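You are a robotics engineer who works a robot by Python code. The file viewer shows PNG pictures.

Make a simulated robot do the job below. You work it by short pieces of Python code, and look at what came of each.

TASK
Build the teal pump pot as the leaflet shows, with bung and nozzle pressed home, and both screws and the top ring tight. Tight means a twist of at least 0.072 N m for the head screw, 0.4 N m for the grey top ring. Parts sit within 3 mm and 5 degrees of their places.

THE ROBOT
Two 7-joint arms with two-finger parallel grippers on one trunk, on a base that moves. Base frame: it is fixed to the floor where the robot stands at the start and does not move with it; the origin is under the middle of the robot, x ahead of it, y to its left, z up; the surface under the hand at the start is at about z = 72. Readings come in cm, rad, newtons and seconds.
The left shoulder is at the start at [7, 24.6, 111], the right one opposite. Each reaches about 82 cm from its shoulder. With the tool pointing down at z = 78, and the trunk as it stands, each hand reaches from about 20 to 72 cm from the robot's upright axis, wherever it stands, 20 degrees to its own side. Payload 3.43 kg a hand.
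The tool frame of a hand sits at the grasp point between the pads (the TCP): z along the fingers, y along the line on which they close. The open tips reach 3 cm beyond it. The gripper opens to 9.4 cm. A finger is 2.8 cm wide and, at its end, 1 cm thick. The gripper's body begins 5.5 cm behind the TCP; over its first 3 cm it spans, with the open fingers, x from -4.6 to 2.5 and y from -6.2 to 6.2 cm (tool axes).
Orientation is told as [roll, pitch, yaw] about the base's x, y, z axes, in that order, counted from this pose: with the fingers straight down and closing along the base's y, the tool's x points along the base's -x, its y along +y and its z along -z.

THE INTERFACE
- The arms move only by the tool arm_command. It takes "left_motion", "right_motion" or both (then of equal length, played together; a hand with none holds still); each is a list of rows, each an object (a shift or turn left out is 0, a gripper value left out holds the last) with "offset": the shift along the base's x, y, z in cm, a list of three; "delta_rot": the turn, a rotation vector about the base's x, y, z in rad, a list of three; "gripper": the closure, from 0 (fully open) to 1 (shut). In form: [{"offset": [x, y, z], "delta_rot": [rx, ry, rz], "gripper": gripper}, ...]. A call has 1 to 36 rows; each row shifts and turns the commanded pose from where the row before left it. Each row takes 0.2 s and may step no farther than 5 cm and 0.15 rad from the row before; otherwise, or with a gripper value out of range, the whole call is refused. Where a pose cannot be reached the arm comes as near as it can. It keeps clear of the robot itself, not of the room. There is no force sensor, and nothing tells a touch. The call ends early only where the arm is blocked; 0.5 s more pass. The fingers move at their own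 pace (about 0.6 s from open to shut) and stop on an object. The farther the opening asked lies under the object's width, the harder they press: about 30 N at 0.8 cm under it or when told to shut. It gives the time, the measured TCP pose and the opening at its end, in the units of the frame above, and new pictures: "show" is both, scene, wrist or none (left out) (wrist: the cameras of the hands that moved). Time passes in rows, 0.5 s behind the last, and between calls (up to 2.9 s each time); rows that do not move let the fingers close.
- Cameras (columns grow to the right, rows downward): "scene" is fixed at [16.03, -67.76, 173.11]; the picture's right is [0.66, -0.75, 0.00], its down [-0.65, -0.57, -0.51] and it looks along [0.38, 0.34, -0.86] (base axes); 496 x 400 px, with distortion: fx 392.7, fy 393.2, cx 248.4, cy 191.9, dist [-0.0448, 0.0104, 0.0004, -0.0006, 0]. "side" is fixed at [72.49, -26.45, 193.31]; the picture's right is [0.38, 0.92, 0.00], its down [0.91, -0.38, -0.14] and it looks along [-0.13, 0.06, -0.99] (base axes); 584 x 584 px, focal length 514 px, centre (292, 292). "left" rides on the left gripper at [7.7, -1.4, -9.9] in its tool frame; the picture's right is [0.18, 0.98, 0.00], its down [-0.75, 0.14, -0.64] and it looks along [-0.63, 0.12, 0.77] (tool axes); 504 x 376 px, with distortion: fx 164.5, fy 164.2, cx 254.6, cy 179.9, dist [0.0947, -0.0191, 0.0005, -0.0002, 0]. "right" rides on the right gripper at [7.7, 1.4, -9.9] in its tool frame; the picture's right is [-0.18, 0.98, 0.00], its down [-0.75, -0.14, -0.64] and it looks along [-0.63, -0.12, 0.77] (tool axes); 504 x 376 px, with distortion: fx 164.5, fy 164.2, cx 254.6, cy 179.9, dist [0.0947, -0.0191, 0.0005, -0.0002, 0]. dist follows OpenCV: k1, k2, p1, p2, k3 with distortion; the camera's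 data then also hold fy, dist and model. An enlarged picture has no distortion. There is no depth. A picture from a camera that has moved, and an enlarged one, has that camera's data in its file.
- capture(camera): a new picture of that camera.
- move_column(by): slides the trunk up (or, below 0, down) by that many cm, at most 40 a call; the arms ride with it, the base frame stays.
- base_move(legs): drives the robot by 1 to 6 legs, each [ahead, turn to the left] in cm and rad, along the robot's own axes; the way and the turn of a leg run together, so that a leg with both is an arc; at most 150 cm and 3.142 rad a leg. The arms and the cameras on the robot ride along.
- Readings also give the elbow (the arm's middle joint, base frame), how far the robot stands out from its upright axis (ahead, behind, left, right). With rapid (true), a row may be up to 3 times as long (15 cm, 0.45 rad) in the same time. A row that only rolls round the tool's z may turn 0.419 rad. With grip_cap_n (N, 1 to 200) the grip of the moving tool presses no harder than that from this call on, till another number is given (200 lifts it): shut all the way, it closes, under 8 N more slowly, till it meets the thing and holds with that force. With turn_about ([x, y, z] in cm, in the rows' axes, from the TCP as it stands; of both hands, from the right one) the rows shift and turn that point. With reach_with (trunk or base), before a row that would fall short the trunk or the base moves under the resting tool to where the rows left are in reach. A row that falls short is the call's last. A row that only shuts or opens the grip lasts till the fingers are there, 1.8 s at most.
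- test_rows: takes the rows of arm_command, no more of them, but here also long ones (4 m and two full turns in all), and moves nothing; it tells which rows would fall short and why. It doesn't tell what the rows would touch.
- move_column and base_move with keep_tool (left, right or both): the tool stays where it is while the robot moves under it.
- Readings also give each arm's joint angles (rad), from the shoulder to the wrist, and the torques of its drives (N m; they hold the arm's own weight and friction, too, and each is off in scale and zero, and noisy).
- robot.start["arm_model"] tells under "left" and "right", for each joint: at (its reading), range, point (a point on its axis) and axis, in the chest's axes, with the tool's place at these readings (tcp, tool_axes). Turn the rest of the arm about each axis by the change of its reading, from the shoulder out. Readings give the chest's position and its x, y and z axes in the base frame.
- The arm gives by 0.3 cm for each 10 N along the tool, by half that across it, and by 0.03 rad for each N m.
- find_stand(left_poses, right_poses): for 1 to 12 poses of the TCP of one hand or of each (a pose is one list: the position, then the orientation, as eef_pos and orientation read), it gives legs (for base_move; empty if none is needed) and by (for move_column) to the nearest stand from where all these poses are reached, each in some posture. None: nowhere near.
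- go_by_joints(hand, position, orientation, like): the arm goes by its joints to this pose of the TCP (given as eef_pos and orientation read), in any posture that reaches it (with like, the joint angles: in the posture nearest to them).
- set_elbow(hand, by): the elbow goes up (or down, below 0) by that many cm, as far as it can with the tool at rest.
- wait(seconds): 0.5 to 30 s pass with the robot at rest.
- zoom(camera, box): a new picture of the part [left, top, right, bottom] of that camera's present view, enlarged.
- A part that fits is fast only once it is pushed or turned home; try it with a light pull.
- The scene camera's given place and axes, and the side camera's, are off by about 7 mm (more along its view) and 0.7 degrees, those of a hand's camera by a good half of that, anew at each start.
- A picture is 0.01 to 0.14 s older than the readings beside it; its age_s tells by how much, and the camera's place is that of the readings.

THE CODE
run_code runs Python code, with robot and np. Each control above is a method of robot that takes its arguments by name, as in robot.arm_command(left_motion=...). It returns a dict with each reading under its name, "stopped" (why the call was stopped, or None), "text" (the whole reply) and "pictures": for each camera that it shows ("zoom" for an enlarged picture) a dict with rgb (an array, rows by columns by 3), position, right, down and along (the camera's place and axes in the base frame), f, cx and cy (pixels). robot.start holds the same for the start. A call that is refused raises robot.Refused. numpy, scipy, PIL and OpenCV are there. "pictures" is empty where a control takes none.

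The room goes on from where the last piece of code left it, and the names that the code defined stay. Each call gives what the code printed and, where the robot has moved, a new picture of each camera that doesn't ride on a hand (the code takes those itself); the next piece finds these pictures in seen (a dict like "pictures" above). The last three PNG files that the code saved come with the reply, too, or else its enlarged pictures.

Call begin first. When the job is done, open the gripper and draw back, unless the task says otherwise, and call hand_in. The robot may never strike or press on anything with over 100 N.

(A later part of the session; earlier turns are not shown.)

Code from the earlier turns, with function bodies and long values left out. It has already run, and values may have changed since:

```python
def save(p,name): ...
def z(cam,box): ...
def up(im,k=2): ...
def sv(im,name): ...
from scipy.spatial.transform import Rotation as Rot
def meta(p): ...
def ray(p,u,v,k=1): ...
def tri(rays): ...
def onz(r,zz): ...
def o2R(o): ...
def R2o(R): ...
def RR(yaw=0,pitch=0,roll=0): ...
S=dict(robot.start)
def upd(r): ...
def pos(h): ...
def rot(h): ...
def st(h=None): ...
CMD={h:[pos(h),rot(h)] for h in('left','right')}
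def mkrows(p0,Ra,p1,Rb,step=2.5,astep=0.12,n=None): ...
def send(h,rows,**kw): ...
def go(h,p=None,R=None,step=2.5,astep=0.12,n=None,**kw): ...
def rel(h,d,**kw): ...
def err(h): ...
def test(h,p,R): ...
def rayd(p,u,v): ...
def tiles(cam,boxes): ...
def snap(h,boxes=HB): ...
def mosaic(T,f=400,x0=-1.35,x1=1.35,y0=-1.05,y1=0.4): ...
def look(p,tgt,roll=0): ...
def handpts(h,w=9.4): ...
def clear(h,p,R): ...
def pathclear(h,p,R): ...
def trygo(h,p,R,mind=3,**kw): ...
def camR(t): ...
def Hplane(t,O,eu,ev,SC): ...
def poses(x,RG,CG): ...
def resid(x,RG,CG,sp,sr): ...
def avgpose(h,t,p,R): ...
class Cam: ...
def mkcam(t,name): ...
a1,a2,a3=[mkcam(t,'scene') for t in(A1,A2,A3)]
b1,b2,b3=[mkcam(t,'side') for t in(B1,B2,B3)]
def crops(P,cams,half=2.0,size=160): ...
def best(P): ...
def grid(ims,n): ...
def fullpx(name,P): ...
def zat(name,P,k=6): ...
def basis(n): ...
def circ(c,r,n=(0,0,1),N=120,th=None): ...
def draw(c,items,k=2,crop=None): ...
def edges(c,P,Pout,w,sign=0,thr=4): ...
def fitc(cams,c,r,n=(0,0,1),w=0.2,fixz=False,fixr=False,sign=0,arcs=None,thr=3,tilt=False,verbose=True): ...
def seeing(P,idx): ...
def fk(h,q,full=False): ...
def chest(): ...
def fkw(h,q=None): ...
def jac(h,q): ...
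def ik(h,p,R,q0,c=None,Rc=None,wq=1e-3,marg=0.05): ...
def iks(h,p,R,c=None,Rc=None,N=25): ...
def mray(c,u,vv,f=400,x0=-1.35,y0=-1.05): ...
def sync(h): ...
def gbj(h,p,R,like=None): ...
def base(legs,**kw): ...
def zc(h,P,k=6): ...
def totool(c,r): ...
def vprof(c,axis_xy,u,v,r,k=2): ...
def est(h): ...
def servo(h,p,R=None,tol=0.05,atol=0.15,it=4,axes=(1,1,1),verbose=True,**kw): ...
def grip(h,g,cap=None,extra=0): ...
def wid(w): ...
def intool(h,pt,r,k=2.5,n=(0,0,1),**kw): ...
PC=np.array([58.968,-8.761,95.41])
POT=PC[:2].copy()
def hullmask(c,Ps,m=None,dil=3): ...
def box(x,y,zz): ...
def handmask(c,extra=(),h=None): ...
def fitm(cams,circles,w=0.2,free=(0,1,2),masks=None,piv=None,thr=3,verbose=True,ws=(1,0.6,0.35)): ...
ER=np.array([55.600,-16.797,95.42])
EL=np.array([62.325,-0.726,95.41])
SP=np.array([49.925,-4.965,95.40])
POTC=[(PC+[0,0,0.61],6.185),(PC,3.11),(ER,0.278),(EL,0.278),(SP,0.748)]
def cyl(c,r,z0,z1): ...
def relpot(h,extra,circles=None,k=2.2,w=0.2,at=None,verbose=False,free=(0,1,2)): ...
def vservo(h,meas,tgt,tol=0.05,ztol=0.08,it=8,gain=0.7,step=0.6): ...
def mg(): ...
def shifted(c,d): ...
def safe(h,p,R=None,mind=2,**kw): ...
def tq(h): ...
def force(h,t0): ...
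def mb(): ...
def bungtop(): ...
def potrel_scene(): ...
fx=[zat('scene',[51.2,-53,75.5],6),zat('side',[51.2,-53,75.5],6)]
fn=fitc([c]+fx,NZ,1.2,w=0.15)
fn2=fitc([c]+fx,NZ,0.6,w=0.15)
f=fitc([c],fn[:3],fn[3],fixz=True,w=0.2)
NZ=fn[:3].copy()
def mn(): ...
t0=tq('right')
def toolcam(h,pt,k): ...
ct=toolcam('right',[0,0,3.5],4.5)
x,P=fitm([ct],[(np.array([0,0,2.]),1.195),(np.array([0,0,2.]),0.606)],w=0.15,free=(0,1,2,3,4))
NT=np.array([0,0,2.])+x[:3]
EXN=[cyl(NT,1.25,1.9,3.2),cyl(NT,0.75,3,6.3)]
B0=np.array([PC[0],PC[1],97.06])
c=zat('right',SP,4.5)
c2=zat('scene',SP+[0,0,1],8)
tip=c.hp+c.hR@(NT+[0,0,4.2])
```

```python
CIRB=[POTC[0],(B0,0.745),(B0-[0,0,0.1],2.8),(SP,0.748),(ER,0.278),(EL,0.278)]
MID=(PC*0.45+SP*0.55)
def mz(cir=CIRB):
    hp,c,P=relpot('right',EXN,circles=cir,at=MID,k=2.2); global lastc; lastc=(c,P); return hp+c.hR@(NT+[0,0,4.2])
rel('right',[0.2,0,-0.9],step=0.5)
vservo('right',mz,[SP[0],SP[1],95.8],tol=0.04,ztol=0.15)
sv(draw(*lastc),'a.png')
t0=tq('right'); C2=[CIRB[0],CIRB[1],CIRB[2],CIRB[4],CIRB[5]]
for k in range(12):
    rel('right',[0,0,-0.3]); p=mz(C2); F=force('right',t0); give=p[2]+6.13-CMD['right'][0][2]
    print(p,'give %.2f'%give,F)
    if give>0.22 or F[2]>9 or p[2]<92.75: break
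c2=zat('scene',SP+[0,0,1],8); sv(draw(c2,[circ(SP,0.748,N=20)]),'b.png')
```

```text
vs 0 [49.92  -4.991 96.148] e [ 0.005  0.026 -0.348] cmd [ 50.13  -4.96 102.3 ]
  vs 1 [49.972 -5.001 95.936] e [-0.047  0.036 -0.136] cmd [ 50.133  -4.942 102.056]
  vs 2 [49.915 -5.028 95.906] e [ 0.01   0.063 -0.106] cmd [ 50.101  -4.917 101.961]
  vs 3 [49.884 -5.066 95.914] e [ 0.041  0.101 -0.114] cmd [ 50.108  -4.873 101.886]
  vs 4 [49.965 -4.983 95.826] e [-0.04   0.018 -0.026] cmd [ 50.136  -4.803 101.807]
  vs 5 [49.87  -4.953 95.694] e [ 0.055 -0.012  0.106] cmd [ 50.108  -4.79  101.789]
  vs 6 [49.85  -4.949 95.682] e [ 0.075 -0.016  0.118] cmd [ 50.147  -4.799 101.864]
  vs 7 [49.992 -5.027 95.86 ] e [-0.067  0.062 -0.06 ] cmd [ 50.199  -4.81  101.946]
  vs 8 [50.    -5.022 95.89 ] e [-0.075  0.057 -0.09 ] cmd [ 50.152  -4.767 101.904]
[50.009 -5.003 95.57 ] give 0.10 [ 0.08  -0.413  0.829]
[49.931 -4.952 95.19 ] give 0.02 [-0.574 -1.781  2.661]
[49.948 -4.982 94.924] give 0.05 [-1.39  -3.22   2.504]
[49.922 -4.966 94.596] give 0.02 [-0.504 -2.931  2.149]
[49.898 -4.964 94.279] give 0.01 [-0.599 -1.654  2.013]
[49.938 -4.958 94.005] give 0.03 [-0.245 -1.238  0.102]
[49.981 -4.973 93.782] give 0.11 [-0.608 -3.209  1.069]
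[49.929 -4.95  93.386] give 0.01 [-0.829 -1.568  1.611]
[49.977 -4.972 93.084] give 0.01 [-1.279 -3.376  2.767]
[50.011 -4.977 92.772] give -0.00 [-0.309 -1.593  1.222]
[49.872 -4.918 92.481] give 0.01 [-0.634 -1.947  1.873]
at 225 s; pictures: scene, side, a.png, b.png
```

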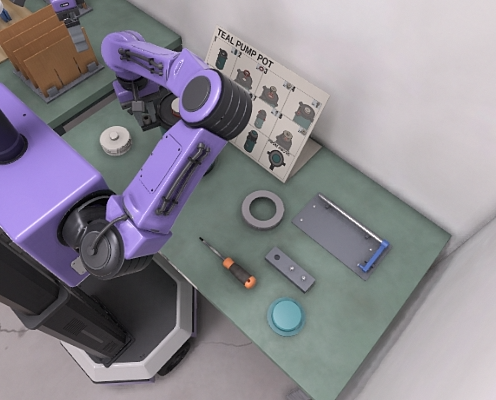

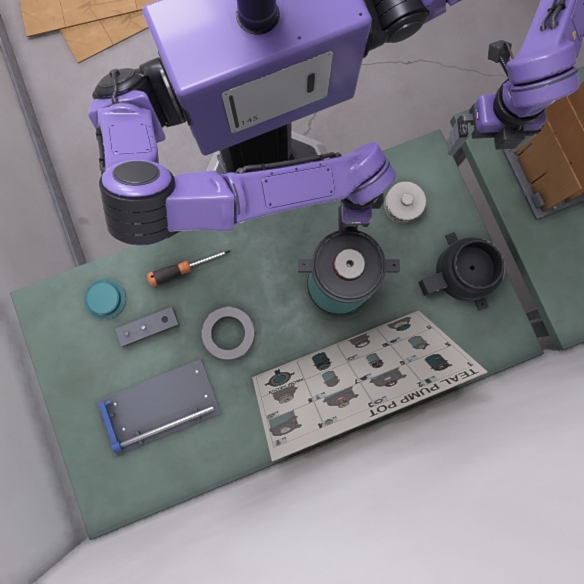

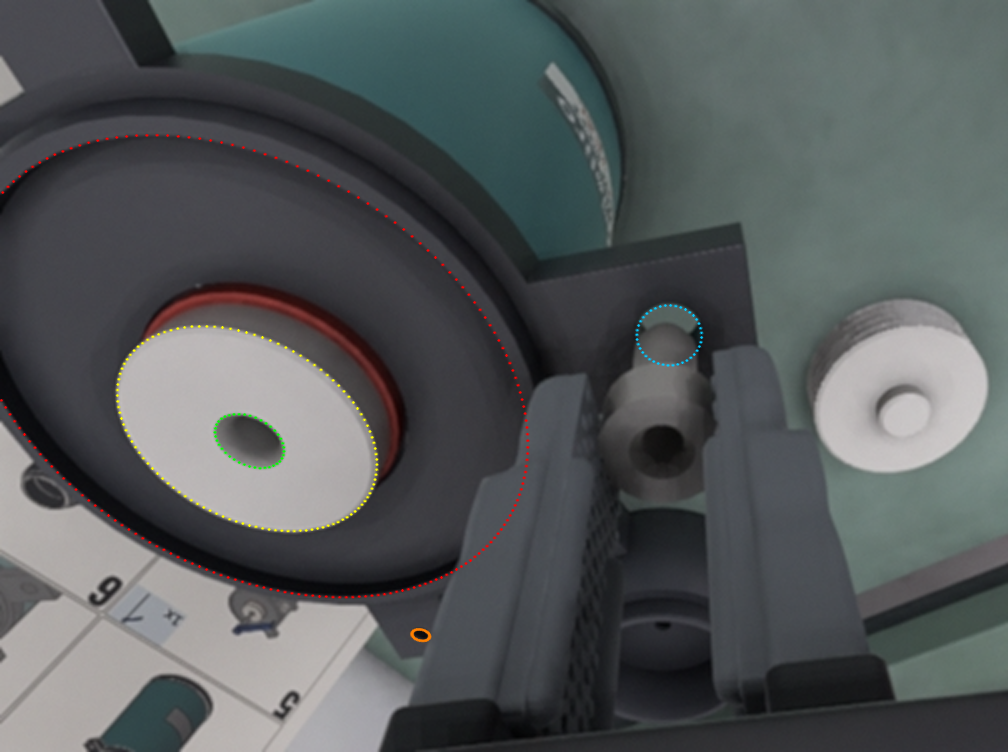

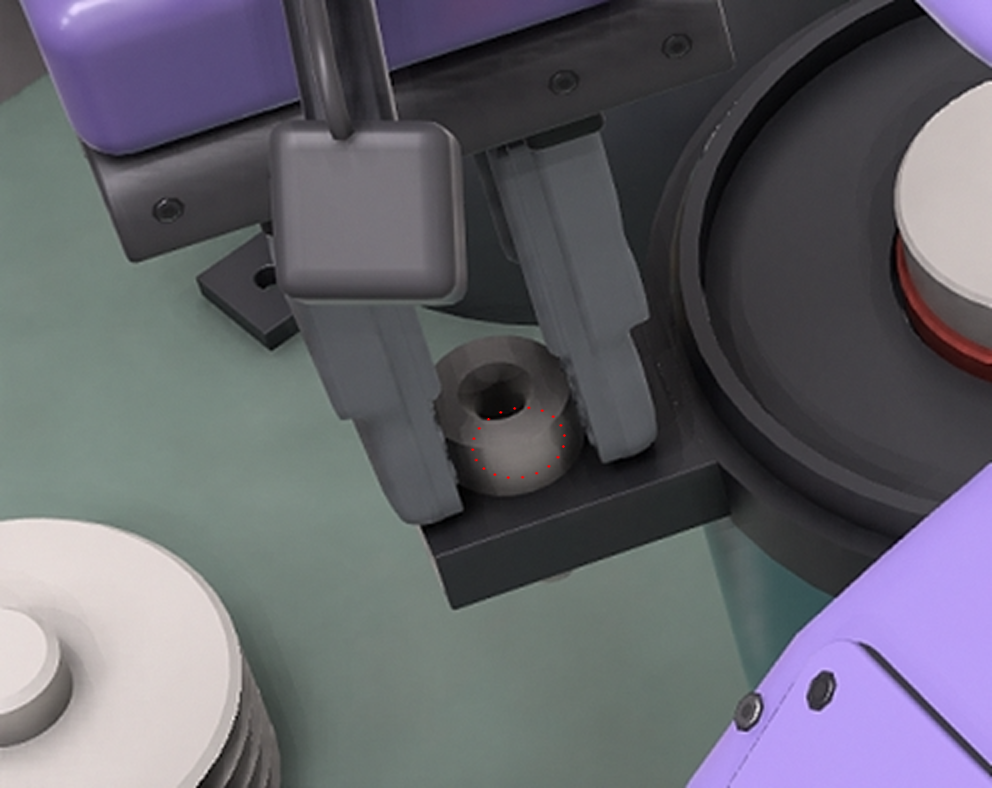

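```python
grip('right',wid(3.4)); rel('right',[0,0,2.5],step=0.8)
N0=np.array([SP[0],SP[1],96.6])
def noztop():
    hp,c,P=relpot('right',[],circles=C2,at=MID,k=2.2); d=c.hp-hp
    cn=shifted(zat('right',N0,5),d); c2=zat('scene',SP+[0,0,1],8)
    x,P=fitm([cn,c2],[(N0,1.195),(N0,0.606)],w=0.2,free=(0,1,2,3,4),verbose=False); return N0+x[:3],np.degrees(x[3:5]),draw(cn,P),draw(c2,P)
n,tl,i1,i2=noztop(); print(n,tl)
grip('right',1,cap=10); print(S['right_grip_width'])
go('right',[CMD['right'][0][0],CMD['right'][0][1],99.9],step=0.5); t0=tq('right'); zs=[]
for k in range(9):
    rel('right',[0,0,-0.13]); hp,c,P=relpot('right',[],circles=C2,at=MID,k=2.2); F=force('right',t0); give=hp[2]-CMD['right'][0][2]
    print(hp,'world z %.3f'%c.hp[2],'give %.2f'%give,F)
    if give>0.75 or F[2]>24 or c.hp[2]<hp[2]-0.2: break
rel('right',[0,0,2.5],step=0.5); grip('right',wid(4.0))
n,tl,i1,i2=noztop(); print(n,tl); sv(i1,'a.png'); sv(i2,'b.png')
```

```text
[49.851 -4.918 96.679] [-0.365  0.029]
0.0
[50.061 -4.917 99.733] world z 99.717 give -0.04 [ 0.012 -0.328 -0.453]
[50.021 -4.96  99.648] world z 99.629 give 0.01 [ 0.641  0.578 -0.346]
[50.011 -4.966 99.648] world z 99.630 give 0.14 [-0.107 -0.47   1.224]
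[50.064 -5.04  99.646] world z 99.685 give 0.27 [ 1.136 -2.736  6.505]
[50.062 -5.018 99.642] world z 99.676 give 0.39 [ 1.455 -2.621  6.188]
[50.073 -4.993 99.593] world z 99.745 give 0.47 [ 1.35  -2.952 10.91 ]
[50.076 -4.962 99.564] world z 99.646 give 0.57 [ 1.185 -2.564 12.957]
[50.061 -4.955 99.584] world z 99.647 give 0.72 [ 0.552 -3.081 16.045]
[50.046 -4.959 99.58 ] world z 99.658 give 0.85 [ 0.458 -1.958 19.98 ]
[49.98  -4.848 96.539] [ 0.116 -0.837]
at 237 s; pictures: scene, side, a.png, b.png
```

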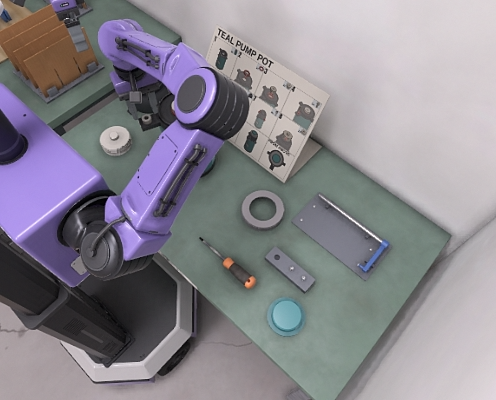

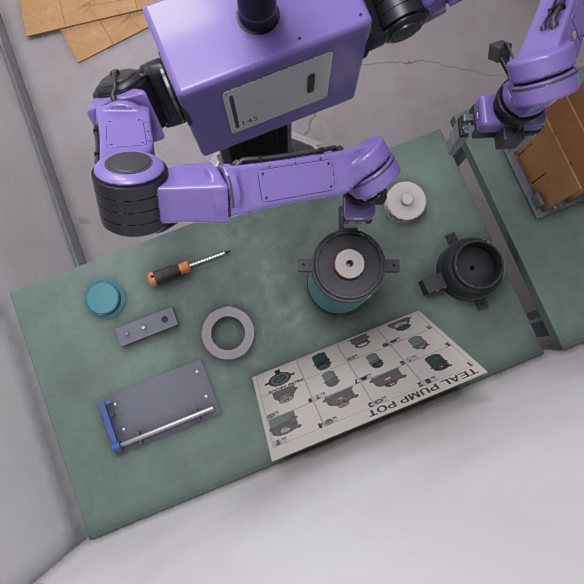

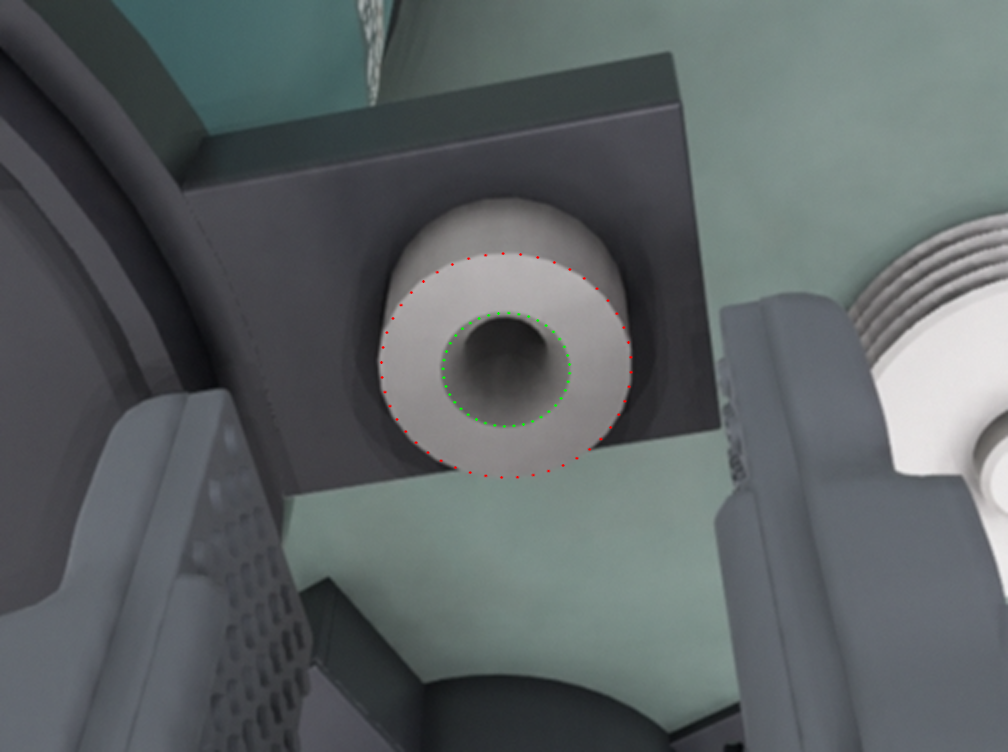

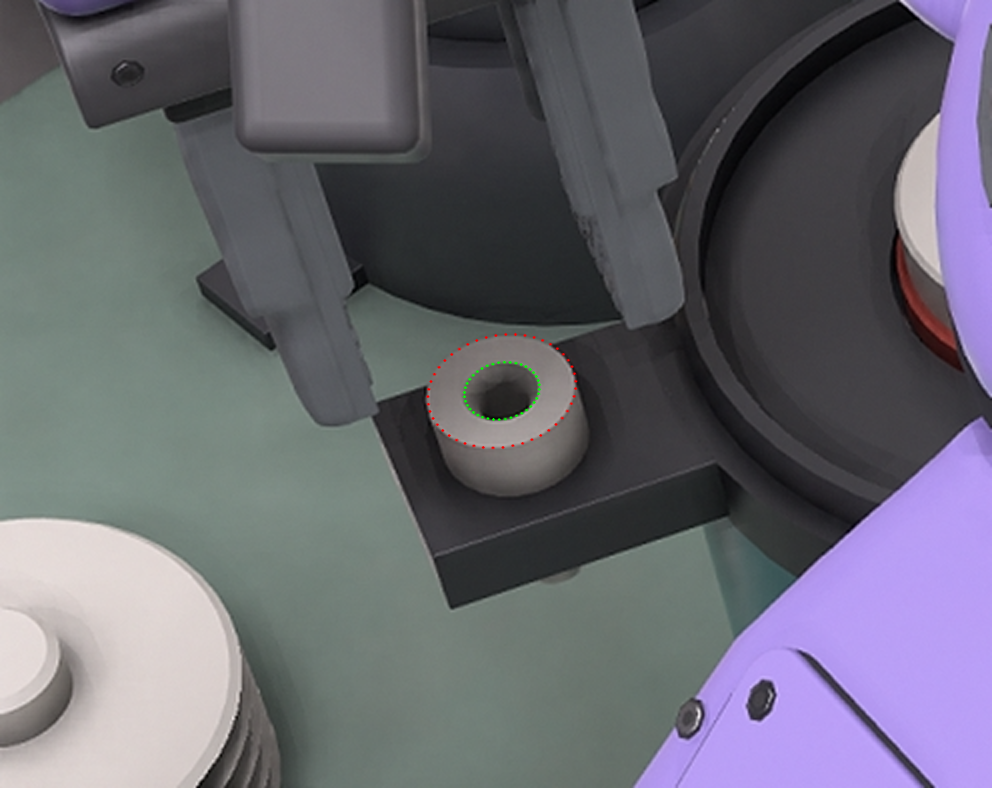

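```python
c=zat('right',N0,5); x,P=fitm([c],[(N0,1.195),(N0,0.606)],w=0.25,verbose=False); nw=N0+x[:3]; print(nw,c.hp)
def mnz():
    c=zat('right',N0,4); x,P=fitm([c],[(N0,1.195),(N0,0.606)],w=0.3,masks=[handmask(c)],verbose=False); return c.hp-x[:3]
go('right',[CMD['right'][0][0]+nw[0]-c.hp[0],CMD['right'][0][1]+nw[1]-c.hp[1],99.0],step=0.8)
vservo('right',mnz,[N0[0],N0[1],98.9],tol=0.06,ztol=0.15,it=5)
t0=tq('right'); print(grip('right',1,cap=15))
for k in range(4):
    hp,c,P=relpot('right',EXN,circles=C2,at=MID,k=2.2); print(hp,'give %.2f'%(c.hp[2]-CMD['right'][0][2]),force('right',t0),c.hp)
    if k<3: rel('right',[0,0,0.07])
rel('right',[0,0,-0.21]); grip('right',wid(4.0)); rel('right',[0,0,4],step=1)
safe('right',[52,-28,106],RR(50),step=3)
def potpose(cams,cir,free=(0,1,2,5),w=0.3,masks=None):
    x,P=fitm(cams,cir,w=w,free=free,piv=PC,masks=masks); return x,P
cs=[zat('side',PC+[-1,0,0],4.5),zat('scene',PC+[-1,0,0],4.5)]
x,P=potpose(cs,C2); fn_=fitm(cs,[(N0,1.195),(N0,0.606)],w=0.3)[0]
print('nozzle',N0+fn_[:3],'hole',PC+x[:3]+Rot.from_rotvec(x[3:]).apply(SP-PC))
sv(draw(cs[0],P),'a.png')
```

```text
[49.93  -5.02  96.677] [ 50.054  -4.849 101.261]
  vs 0 [49.823 -4.983 99.02 ] e [ 0.102  0.018 -0.12 ] cmd [50.029 -4.937 99.   ]
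  vs 1 [49.915 -5.02  98.935] e [ 0.01   0.055 -0.035] cmd [50.1   -4.925 98.916]
2.24
[49.933 -4.935 98.955] give 0.05 [-1.158  2.206 -0.162] [49.893 -5.094 98.963]
[49.93  -4.943 98.956] give -0.02 [-0.892  2.651 -3.261] [49.904 -5.093 98.966]
[49.918 -4.955 98.981] give -0.02 [-1.475  1.777 -2.965] [49.849 -5.068 99.032]
[49.92  -4.957 98.978] give -0.09 [-0.937  0.8   -4.259] [49.844 -5.059 99.036]
fitm d [-0.035  0.007 -0.004] deg [ 0.     0.    -0.541] n [200, 40, 112, 40, 30, 137, 40, 86, 24, 40] med px 0.05
fitm d [0.006 0.086 0.02 ] deg [0. 0. 0.] n [47, 36, 47, 40] med px 0.07
nozzle [49.931 -4.879 96.62 ] hole [49.927 -4.872 95.396]
at 246 s; pictures: scene, side, a.png
```

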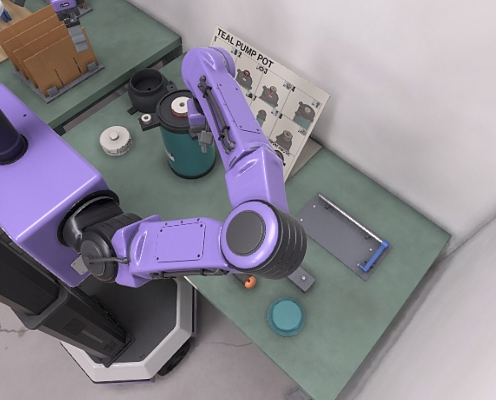

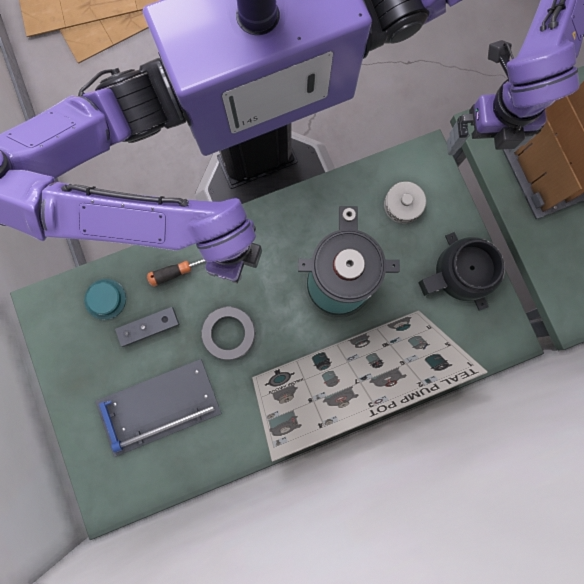

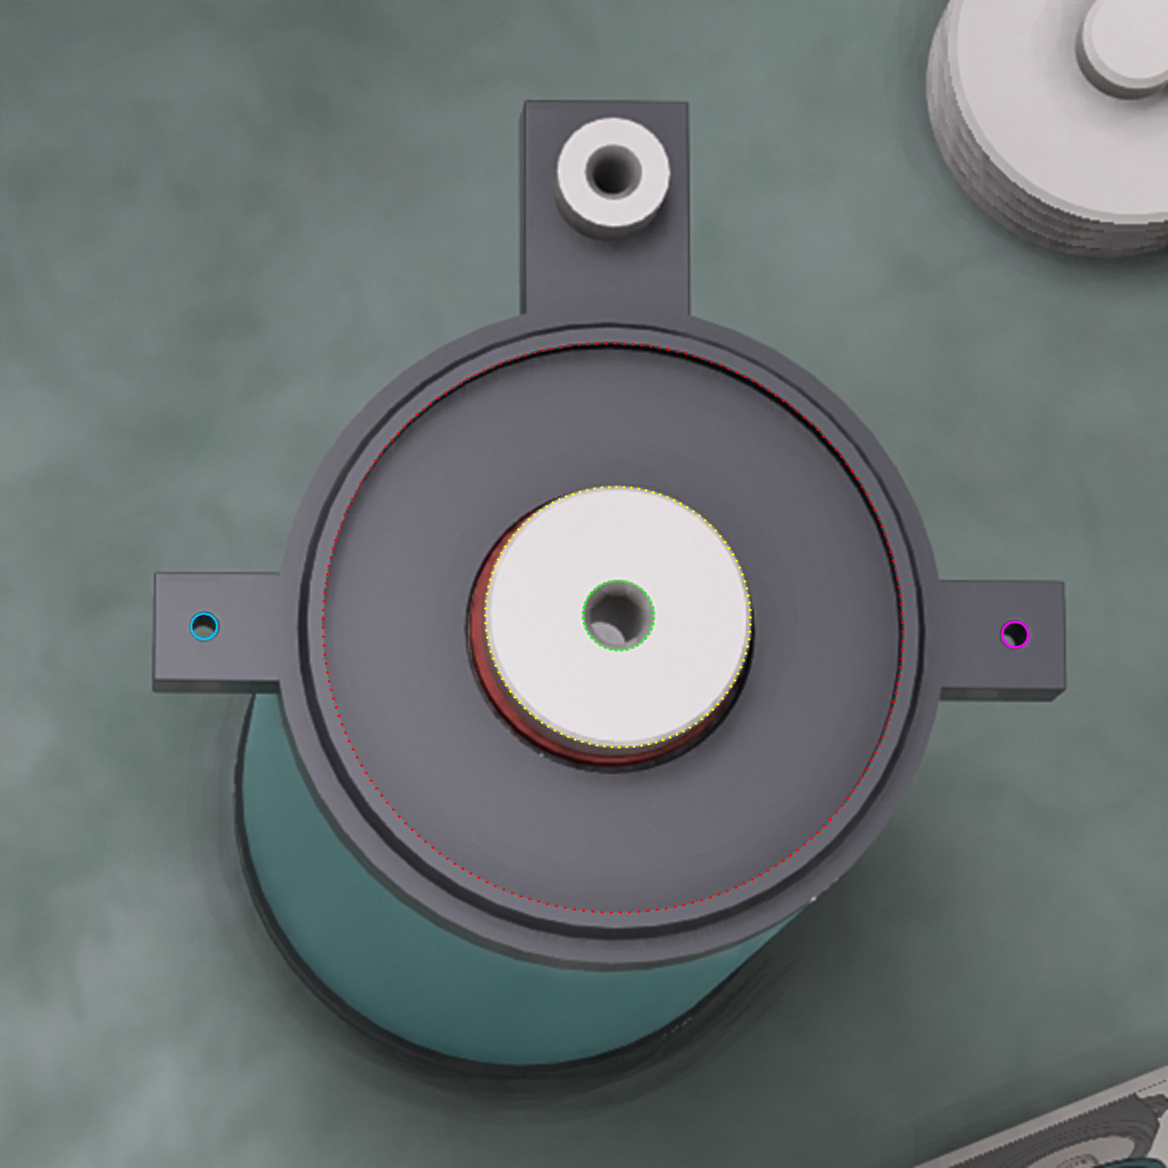

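```python
def setpot(pc,ang):
    global PC,PA,ER,EL,SP,B0,N0,US,UE,POT,LIP,C2,MID
    PC=np.array(pc,float);PA=ang; a=np.radians(ang); US=np.array([np.cos(a),np.sin(a),0]); UE=np.array([np.sin(a),-np.cos(a),0])
    ER=PC-8.71*UE;EL=PC+8.71*UE;SP=PC+9.8*US;B0=PC+[0,0,1.65];N0=SP+[0,0,1.21];POT=PC[:2].copy(); MID=PC*0.45+SP*0.55
    LIP=(PC+[0,0,0.61],6.185); C2=[LIP,(B0,0.745),(B0-[0,0,0.1],2.8),(ER,0.278),(EL,0.278),(N0,1.195),(N0,0.606)]
setpot(PC+x[:3],157.27-0.54); x,P=potpose(cs,C2); setpot(PC+x[:3],PA+np.degrees(x[5])); print(PC,PA,ER,EL,SP)
safe('right',[60,-50,98],RR(0),step=3)
grip('right',0)
safe('right',[66,-64,83],RR(0),step=3)
t1=zat('right',[69,-68,74],3); t2=zat('side',[69,-68,74],6); t3=zat('scene',[69,-68,74],6)
sv(draw(t1,[]),'a.png');sv(draw(t2,[]),'b.png');sv(draw(t3,[]),'c.png')
```

```text
fitm d [-0.001  0.     0.003] deg [ 0.     0.    -0.006] n [200, 40, 112, 40, 30, 47, 36, 138, 40, 84, 24, 40, 47, 40] med px 0.07
[58.933 -8.753 95.409] 156.72427862501348 [ 55.491 -16.755  95.409] [62.374 -0.752 95.409] [49.93  -4.881 95.409]
at 251 s; pictures: scene, side, a.png, b.png, c.png
```

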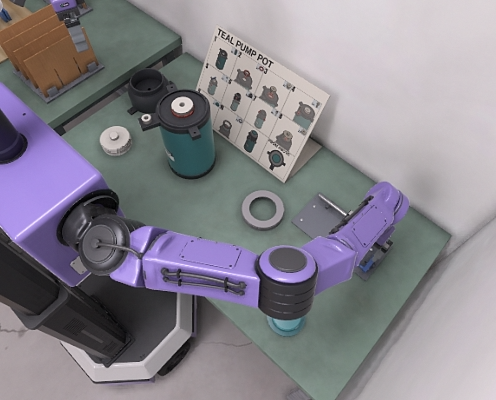

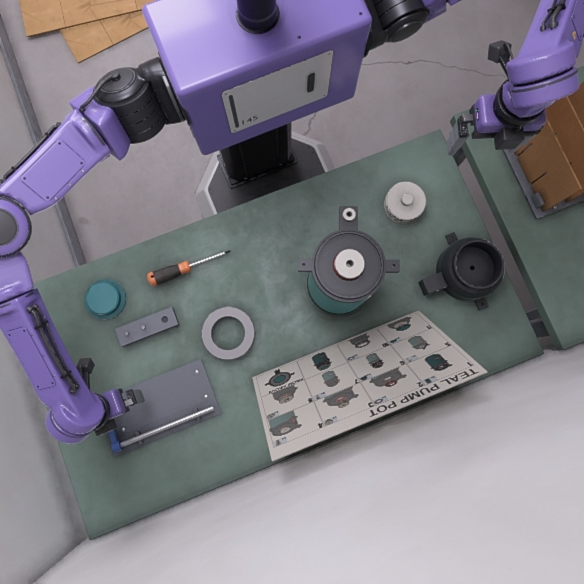

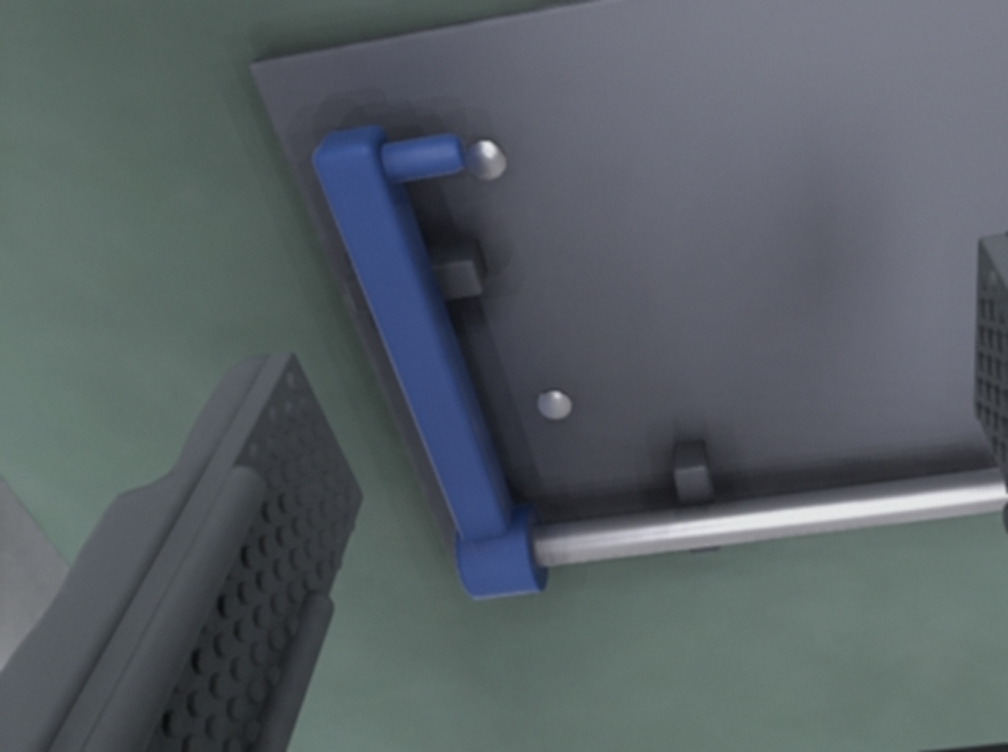

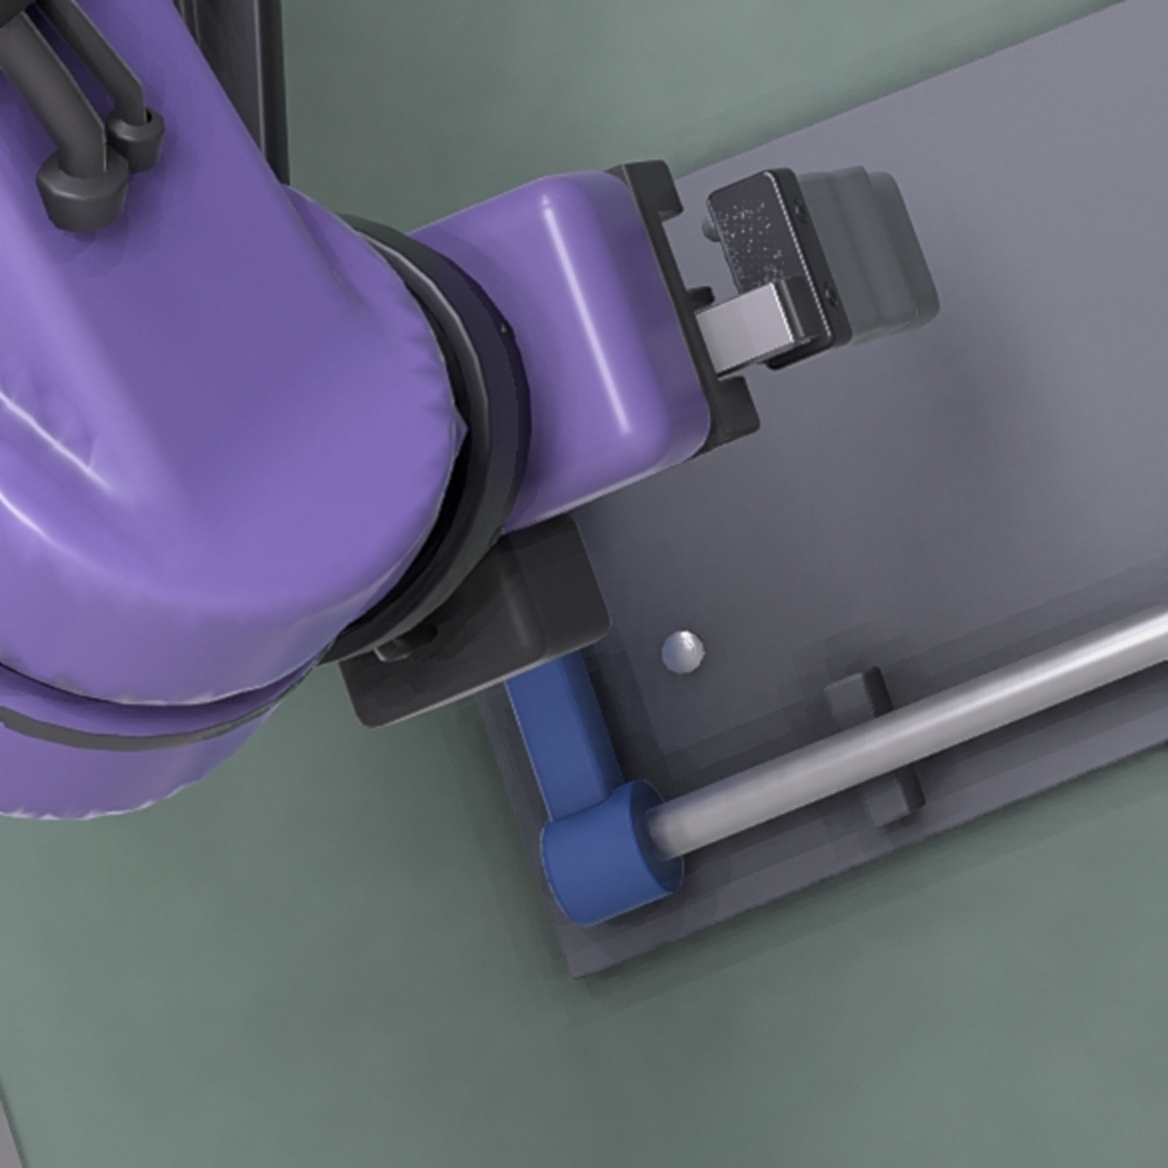

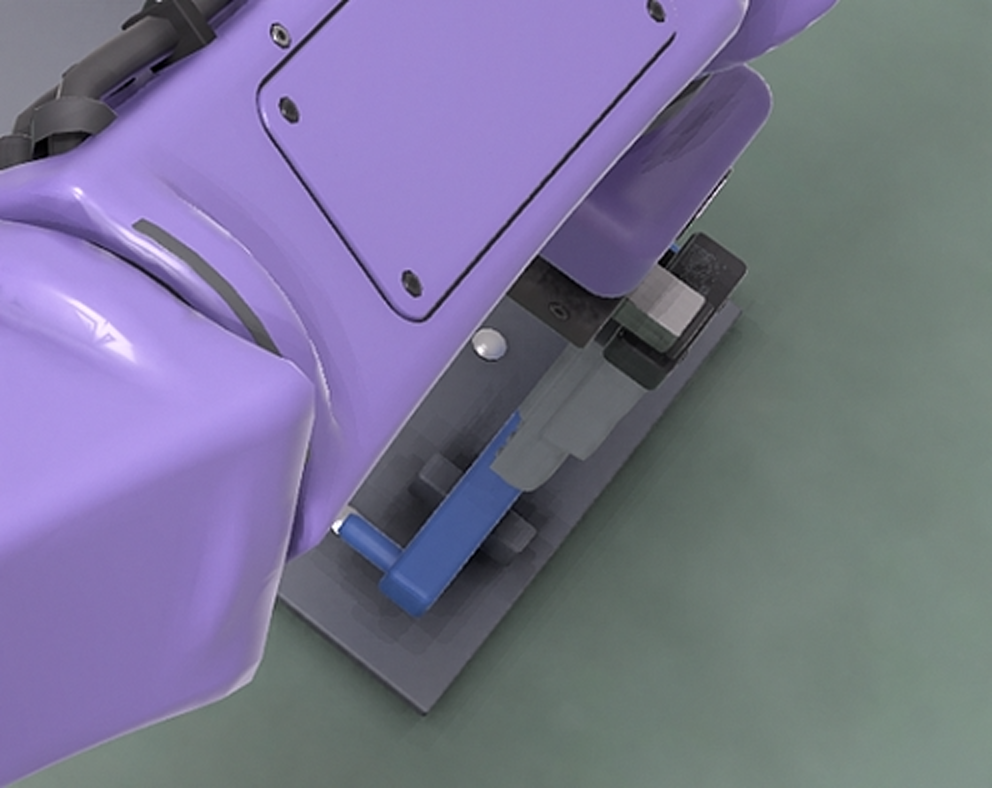

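```python
print('steel start',tri([t1.ray(538,545,2),t2.ray(660,836,2)]))
print('pin end',tri([t1.ray(463,152,2),t3.ray(345,522,2)]))
for n,uv in {'armtop end out':(314,160),'armtop end in':(380,147),'armtop hub out':(461,540),'armtop hub in':(508,533)}.items(): print(n,onz(t1.ray(*uv,2),74.55))
def tubeframe(o,t,a):
    t=np.array(t,float);t/=np.linalg.norm(t); a=np.array(a,float);a=a-t*(a@t);a/=np.linalg.norm(a); return np.array(o,float),np.array([a,np.cross(t,a),t]).T
def line(p,q,n=20): return np.linspace(np.array(p,float),np.array(q,float),n)
def boxedges(x,y,zz,n=12):
    L=[]
    for a in y:
        for b in zz: L.append(line([x[0],a,b],[x[1],a,b],n*2))
    for a in x:
        for b in zz: L.append(line([a,y[0],b],[a,y[1],b],5))
        for b in y: L.append(line([a,b,zz[0]],[a,b,zz[1]],5))
    return np.vstack(L)
TL=21.4
def tubemodel(F):
    o,R=F
    M=[np.vstack([circ([0,0,s],0.5,N=16) for s in(0,5,10,15,TL-0.3)]+[circ([0,0,TL],0.35,N=12)]),np.vstack([circ([0,0,s],1.1,N=30) for s in(0,-2)]),boxedges((1,10.4),(-0.6,0.6),(-1.8,-0.6)),np.vstack([circ([9.8,0,s],0.36,N=12) for s in(-0.6,0.95)])]
    return [o+m@R.T for m in M]
TF=tubeframe([74.0,-67.6,73.95],np.array([74.378,-46.293,73.95])-[74.0,-67.6,73.95],[-1,0,0])
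sv(draw(t1,tubemodel(TF)),'a.png');sv(draw(b3,tubemodel(TF)),'b.png');sv(draw(a2,tubemodel(TF)),'c.png')
```

```text
steel start (array([ 73.923, -68.301,  74.044]), [0.048, 0.048])
pin end (array([ 64.189, -67.18 ,  73.958]), [0.04, 0.04])
armtop end out [ 63.675 -69.725  74.55 ]
armtop end in [ 63.67  -68.474  74.55 ]
armtop hub out [ 73.003 -69.958  74.55 ]
armtop hub in [ 72.992 -68.789  74.55 ]
at 251 s; pictures: a.png, b.png, c.png
```

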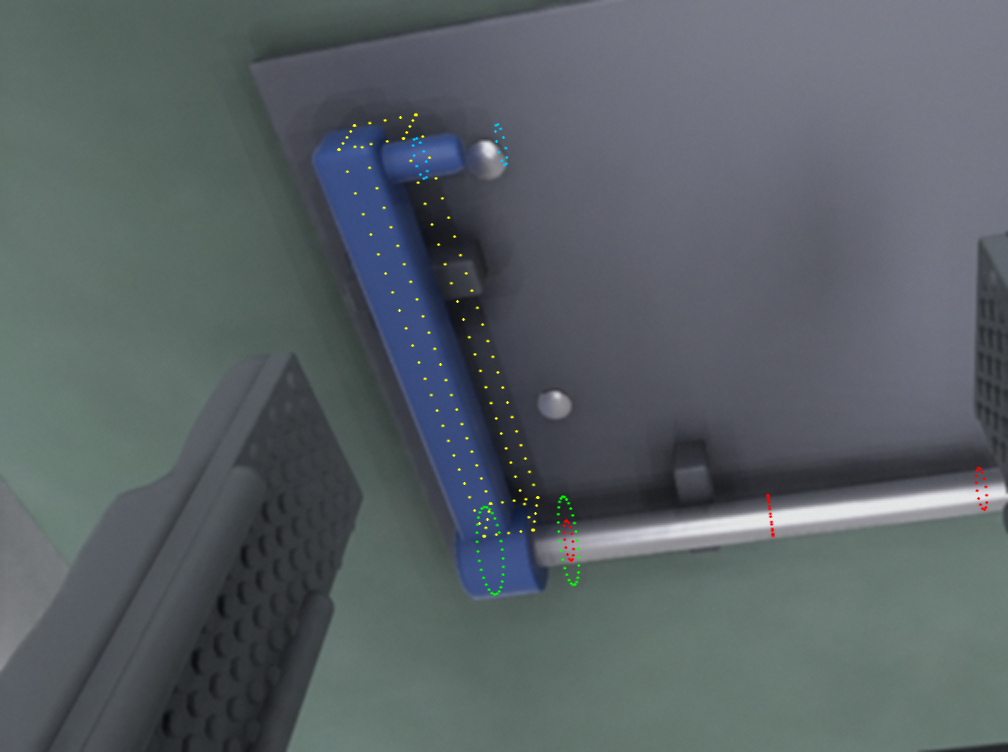

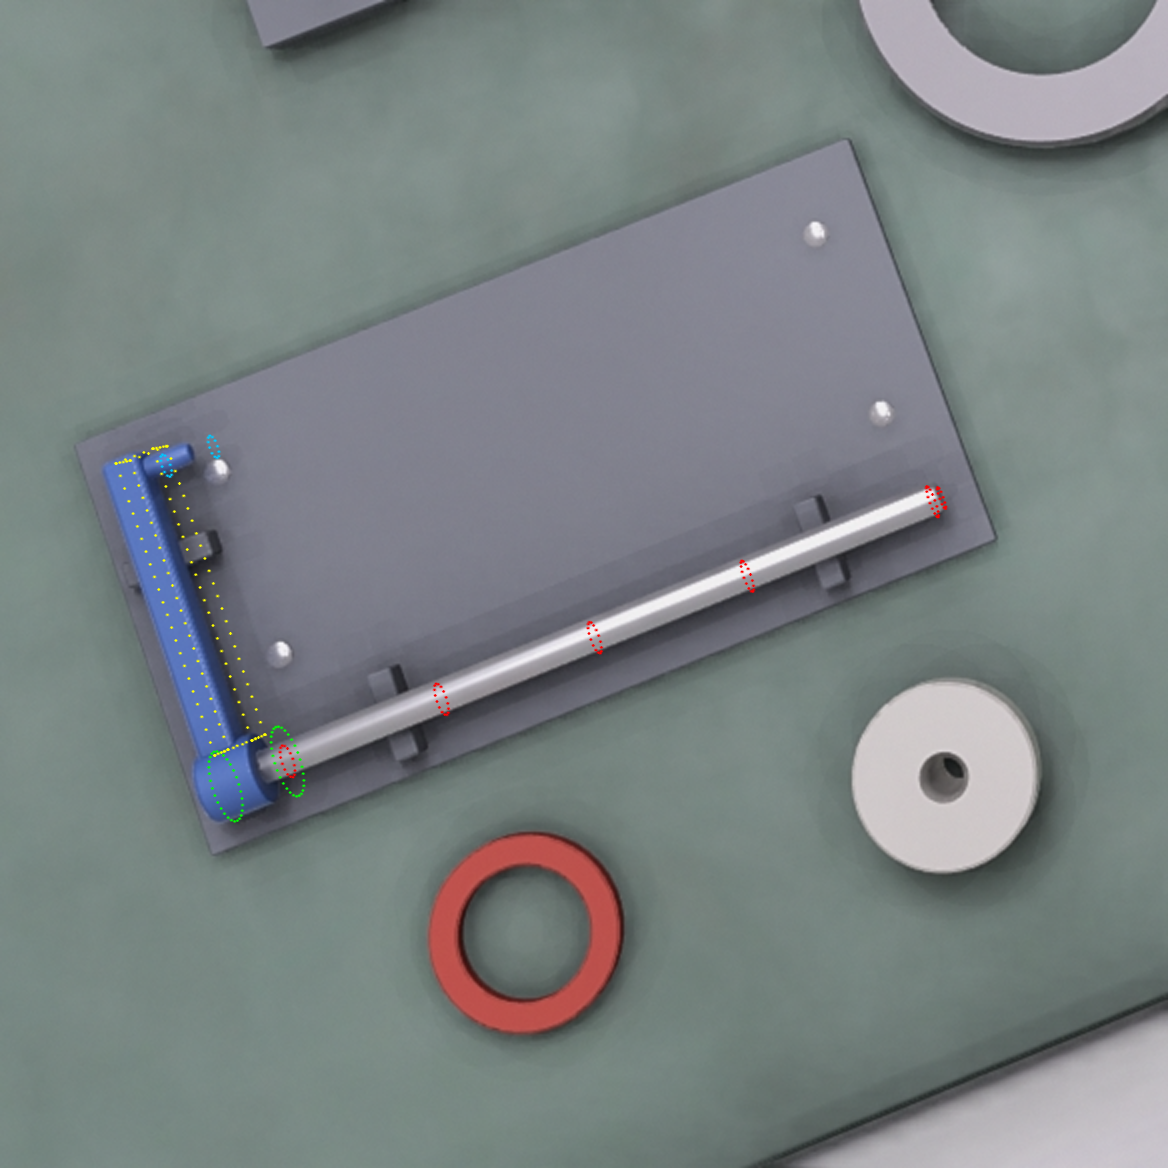

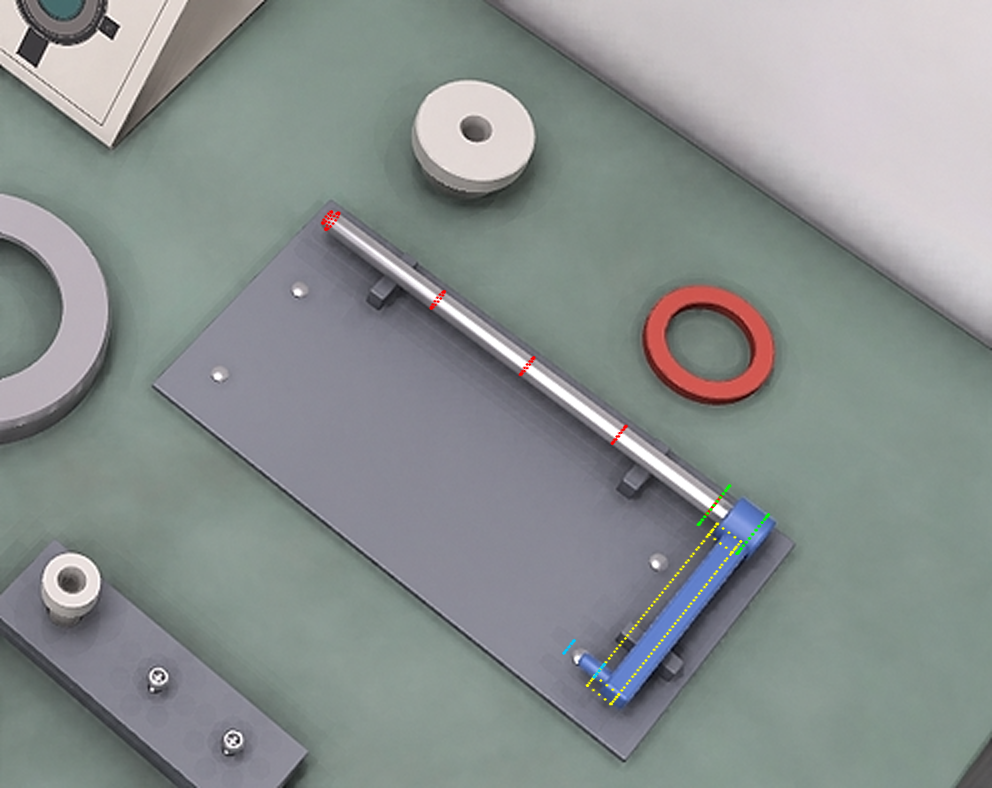

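```python
TL=22.0
def tubemodel(F):
    o,R=F
    M=[np.vstack([circ([0,0,s],0.5,N=16) for s in(0,5,10,15,TL-0.3)]+[circ([0,0,TL],0.35,N=12)]),np.vstack([circ([0,0,s],1.1,N=30) for s in(0,-1.8)]),boxedges((1,10.35),(-0.62,0.62),(-1.65,-0.4)),np.vstack([circ([9.8,0,s],0.37,N=12) for s in(-0.4,0.8)])]
    return [o+m@R.T for m in M]
TF=tubeframe([73.93,-68.3,74.0],np.array([74.378,-46.293,74.0])-[73.93,-68.3,74.0],[-1,0,0])
sv(draw(t1,tubemodel(TF)),'a.png')
def column(by):
    r=upd(robot.move_column(by=by)); print(r['stopped'],S['chest position']); sync('left');sync('right')
safe('right',[68,-58,90],RR(45),step=3)
column(-5)
GP=TF[0]+TF[1][:,2]*9.3; print(GP)
grip('right',wid(3.2))
safe('right',[GP[0],GP[1],80],RR(88.85),step=2.5); st('right')
c=zat('right',GP,2.5); sv(draw(c,tubemodel(TF)),'b.png'); print(c.hp)
```

```text
None [14.7, -10.12, 105.93]
[ 74.119 -59.002  74.   ]
right [ 74.   -58.79  80.19] [ 0.34  0.4  88.81] w 3.22 q [ 1.719  0.888  1.021  0.958 -0.792 -1.527 -1.108] tq [16.48 -1.6   6.11 -2.95  0.03 -0.08  0.01] elb [41.71, -55.29, 108.0]
[ 73.979 -58.815  80.18 ]
at 260 s; pictures: scene, side, a.png, b.png
```

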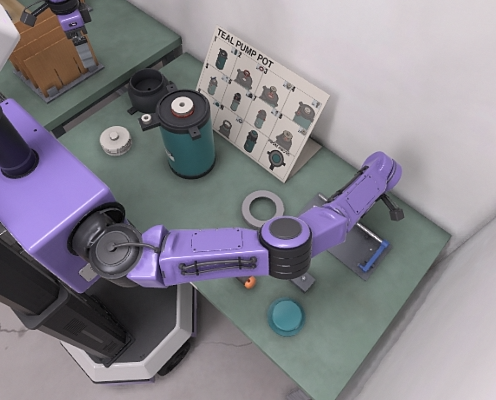

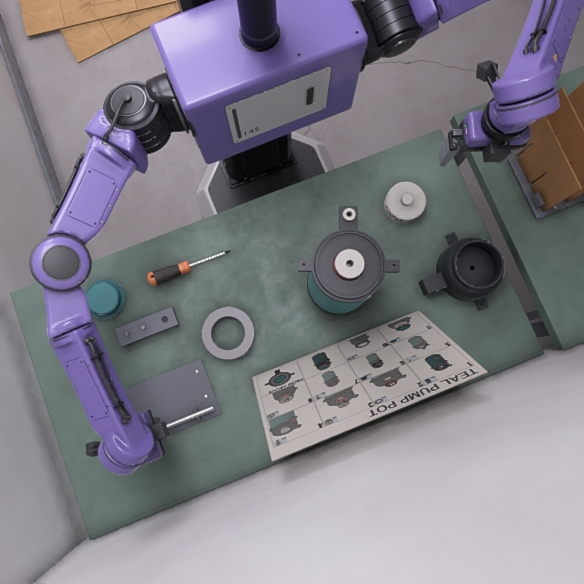

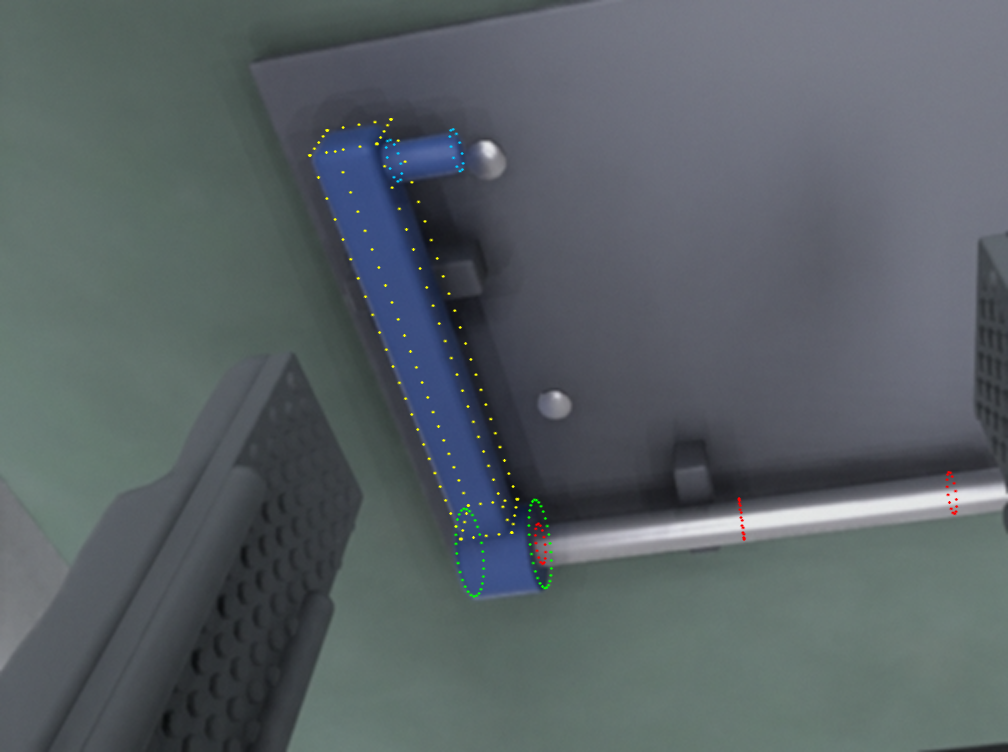

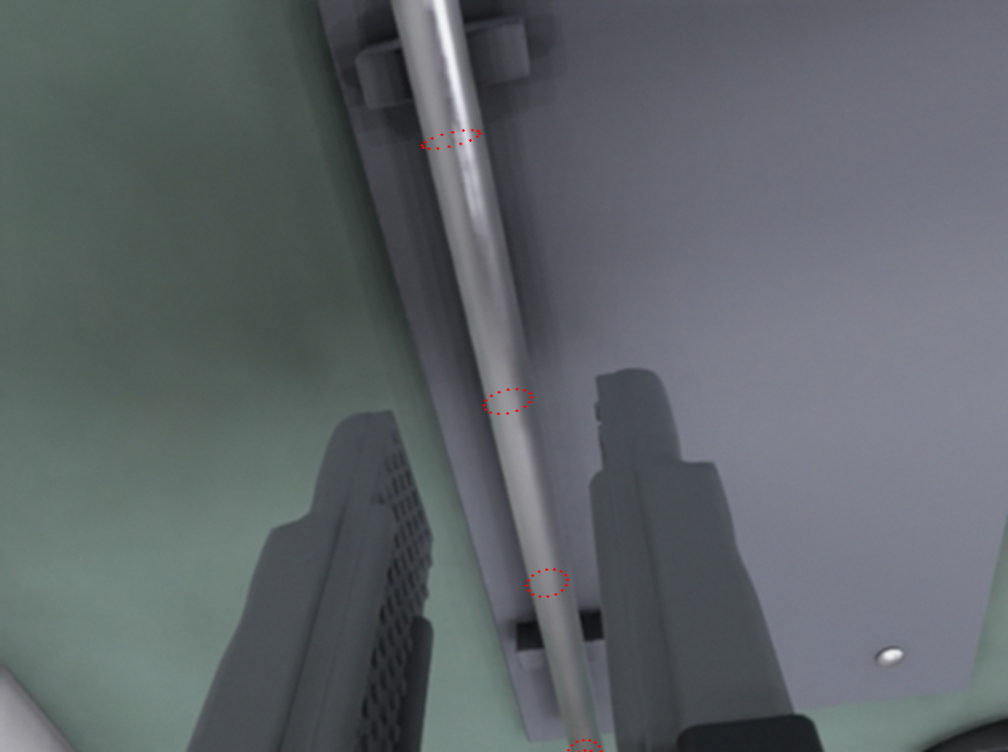

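```python
go('right',[GP[0]+0.05,GP[1],76.2],step=1)
servo('right',[GP[0],GP[1],75.95],RR(88.85),tol=0.08,atol=0.25,it=4)
print(grip('right',1,cap=30))
hp,hR=est('right'); TR=(hR.T@(TF[0]-hp),hR.T@TF[1]); print(TR)
t0=tq('right'); rel('right',[0,0,1],step=0.4); print(force('right',t0))
rel('right',[0,0,7],step=1.5); print(S['right_grip_width'])
def held(h,T):
    hp,hR=est(h); return hp+hR@T[0],hR@T[1]
F=held('right',TR)
c=zat('right',F[0]+F[1]@[3,0,4],1.6); sv(draw(c,tubemodel(F)),'a.png')
c=zat('scene',F[0]+F[1]@[3,0,10],3.5); sv(draw(c,tubemodel(F)),'b.png')
c=zat('side',F[0]+F[1]@[3,0,10],3.5); sv(draw(c,tubemodel(F)),'c.png')
```

```text
servo 2 at [ 74.099 -58.975  75.915] err [ 0.02  -0.027  0.035] [-0.003  0.013  0.009] cmd- [ 0.05  -0.172 -0.075]
0.88
(array([9.246, 0.106, 1.994]), array([[-0.008,  0.002, -1.   ],
       [ 1.   , -0.001, -0.008],
       [-0.001, -1.   , -0.002]]))
[ 1.409 -0.141 -2.396]
0.88
at 265 s; pictures: scene, side, a.png, b.png, c.png
```

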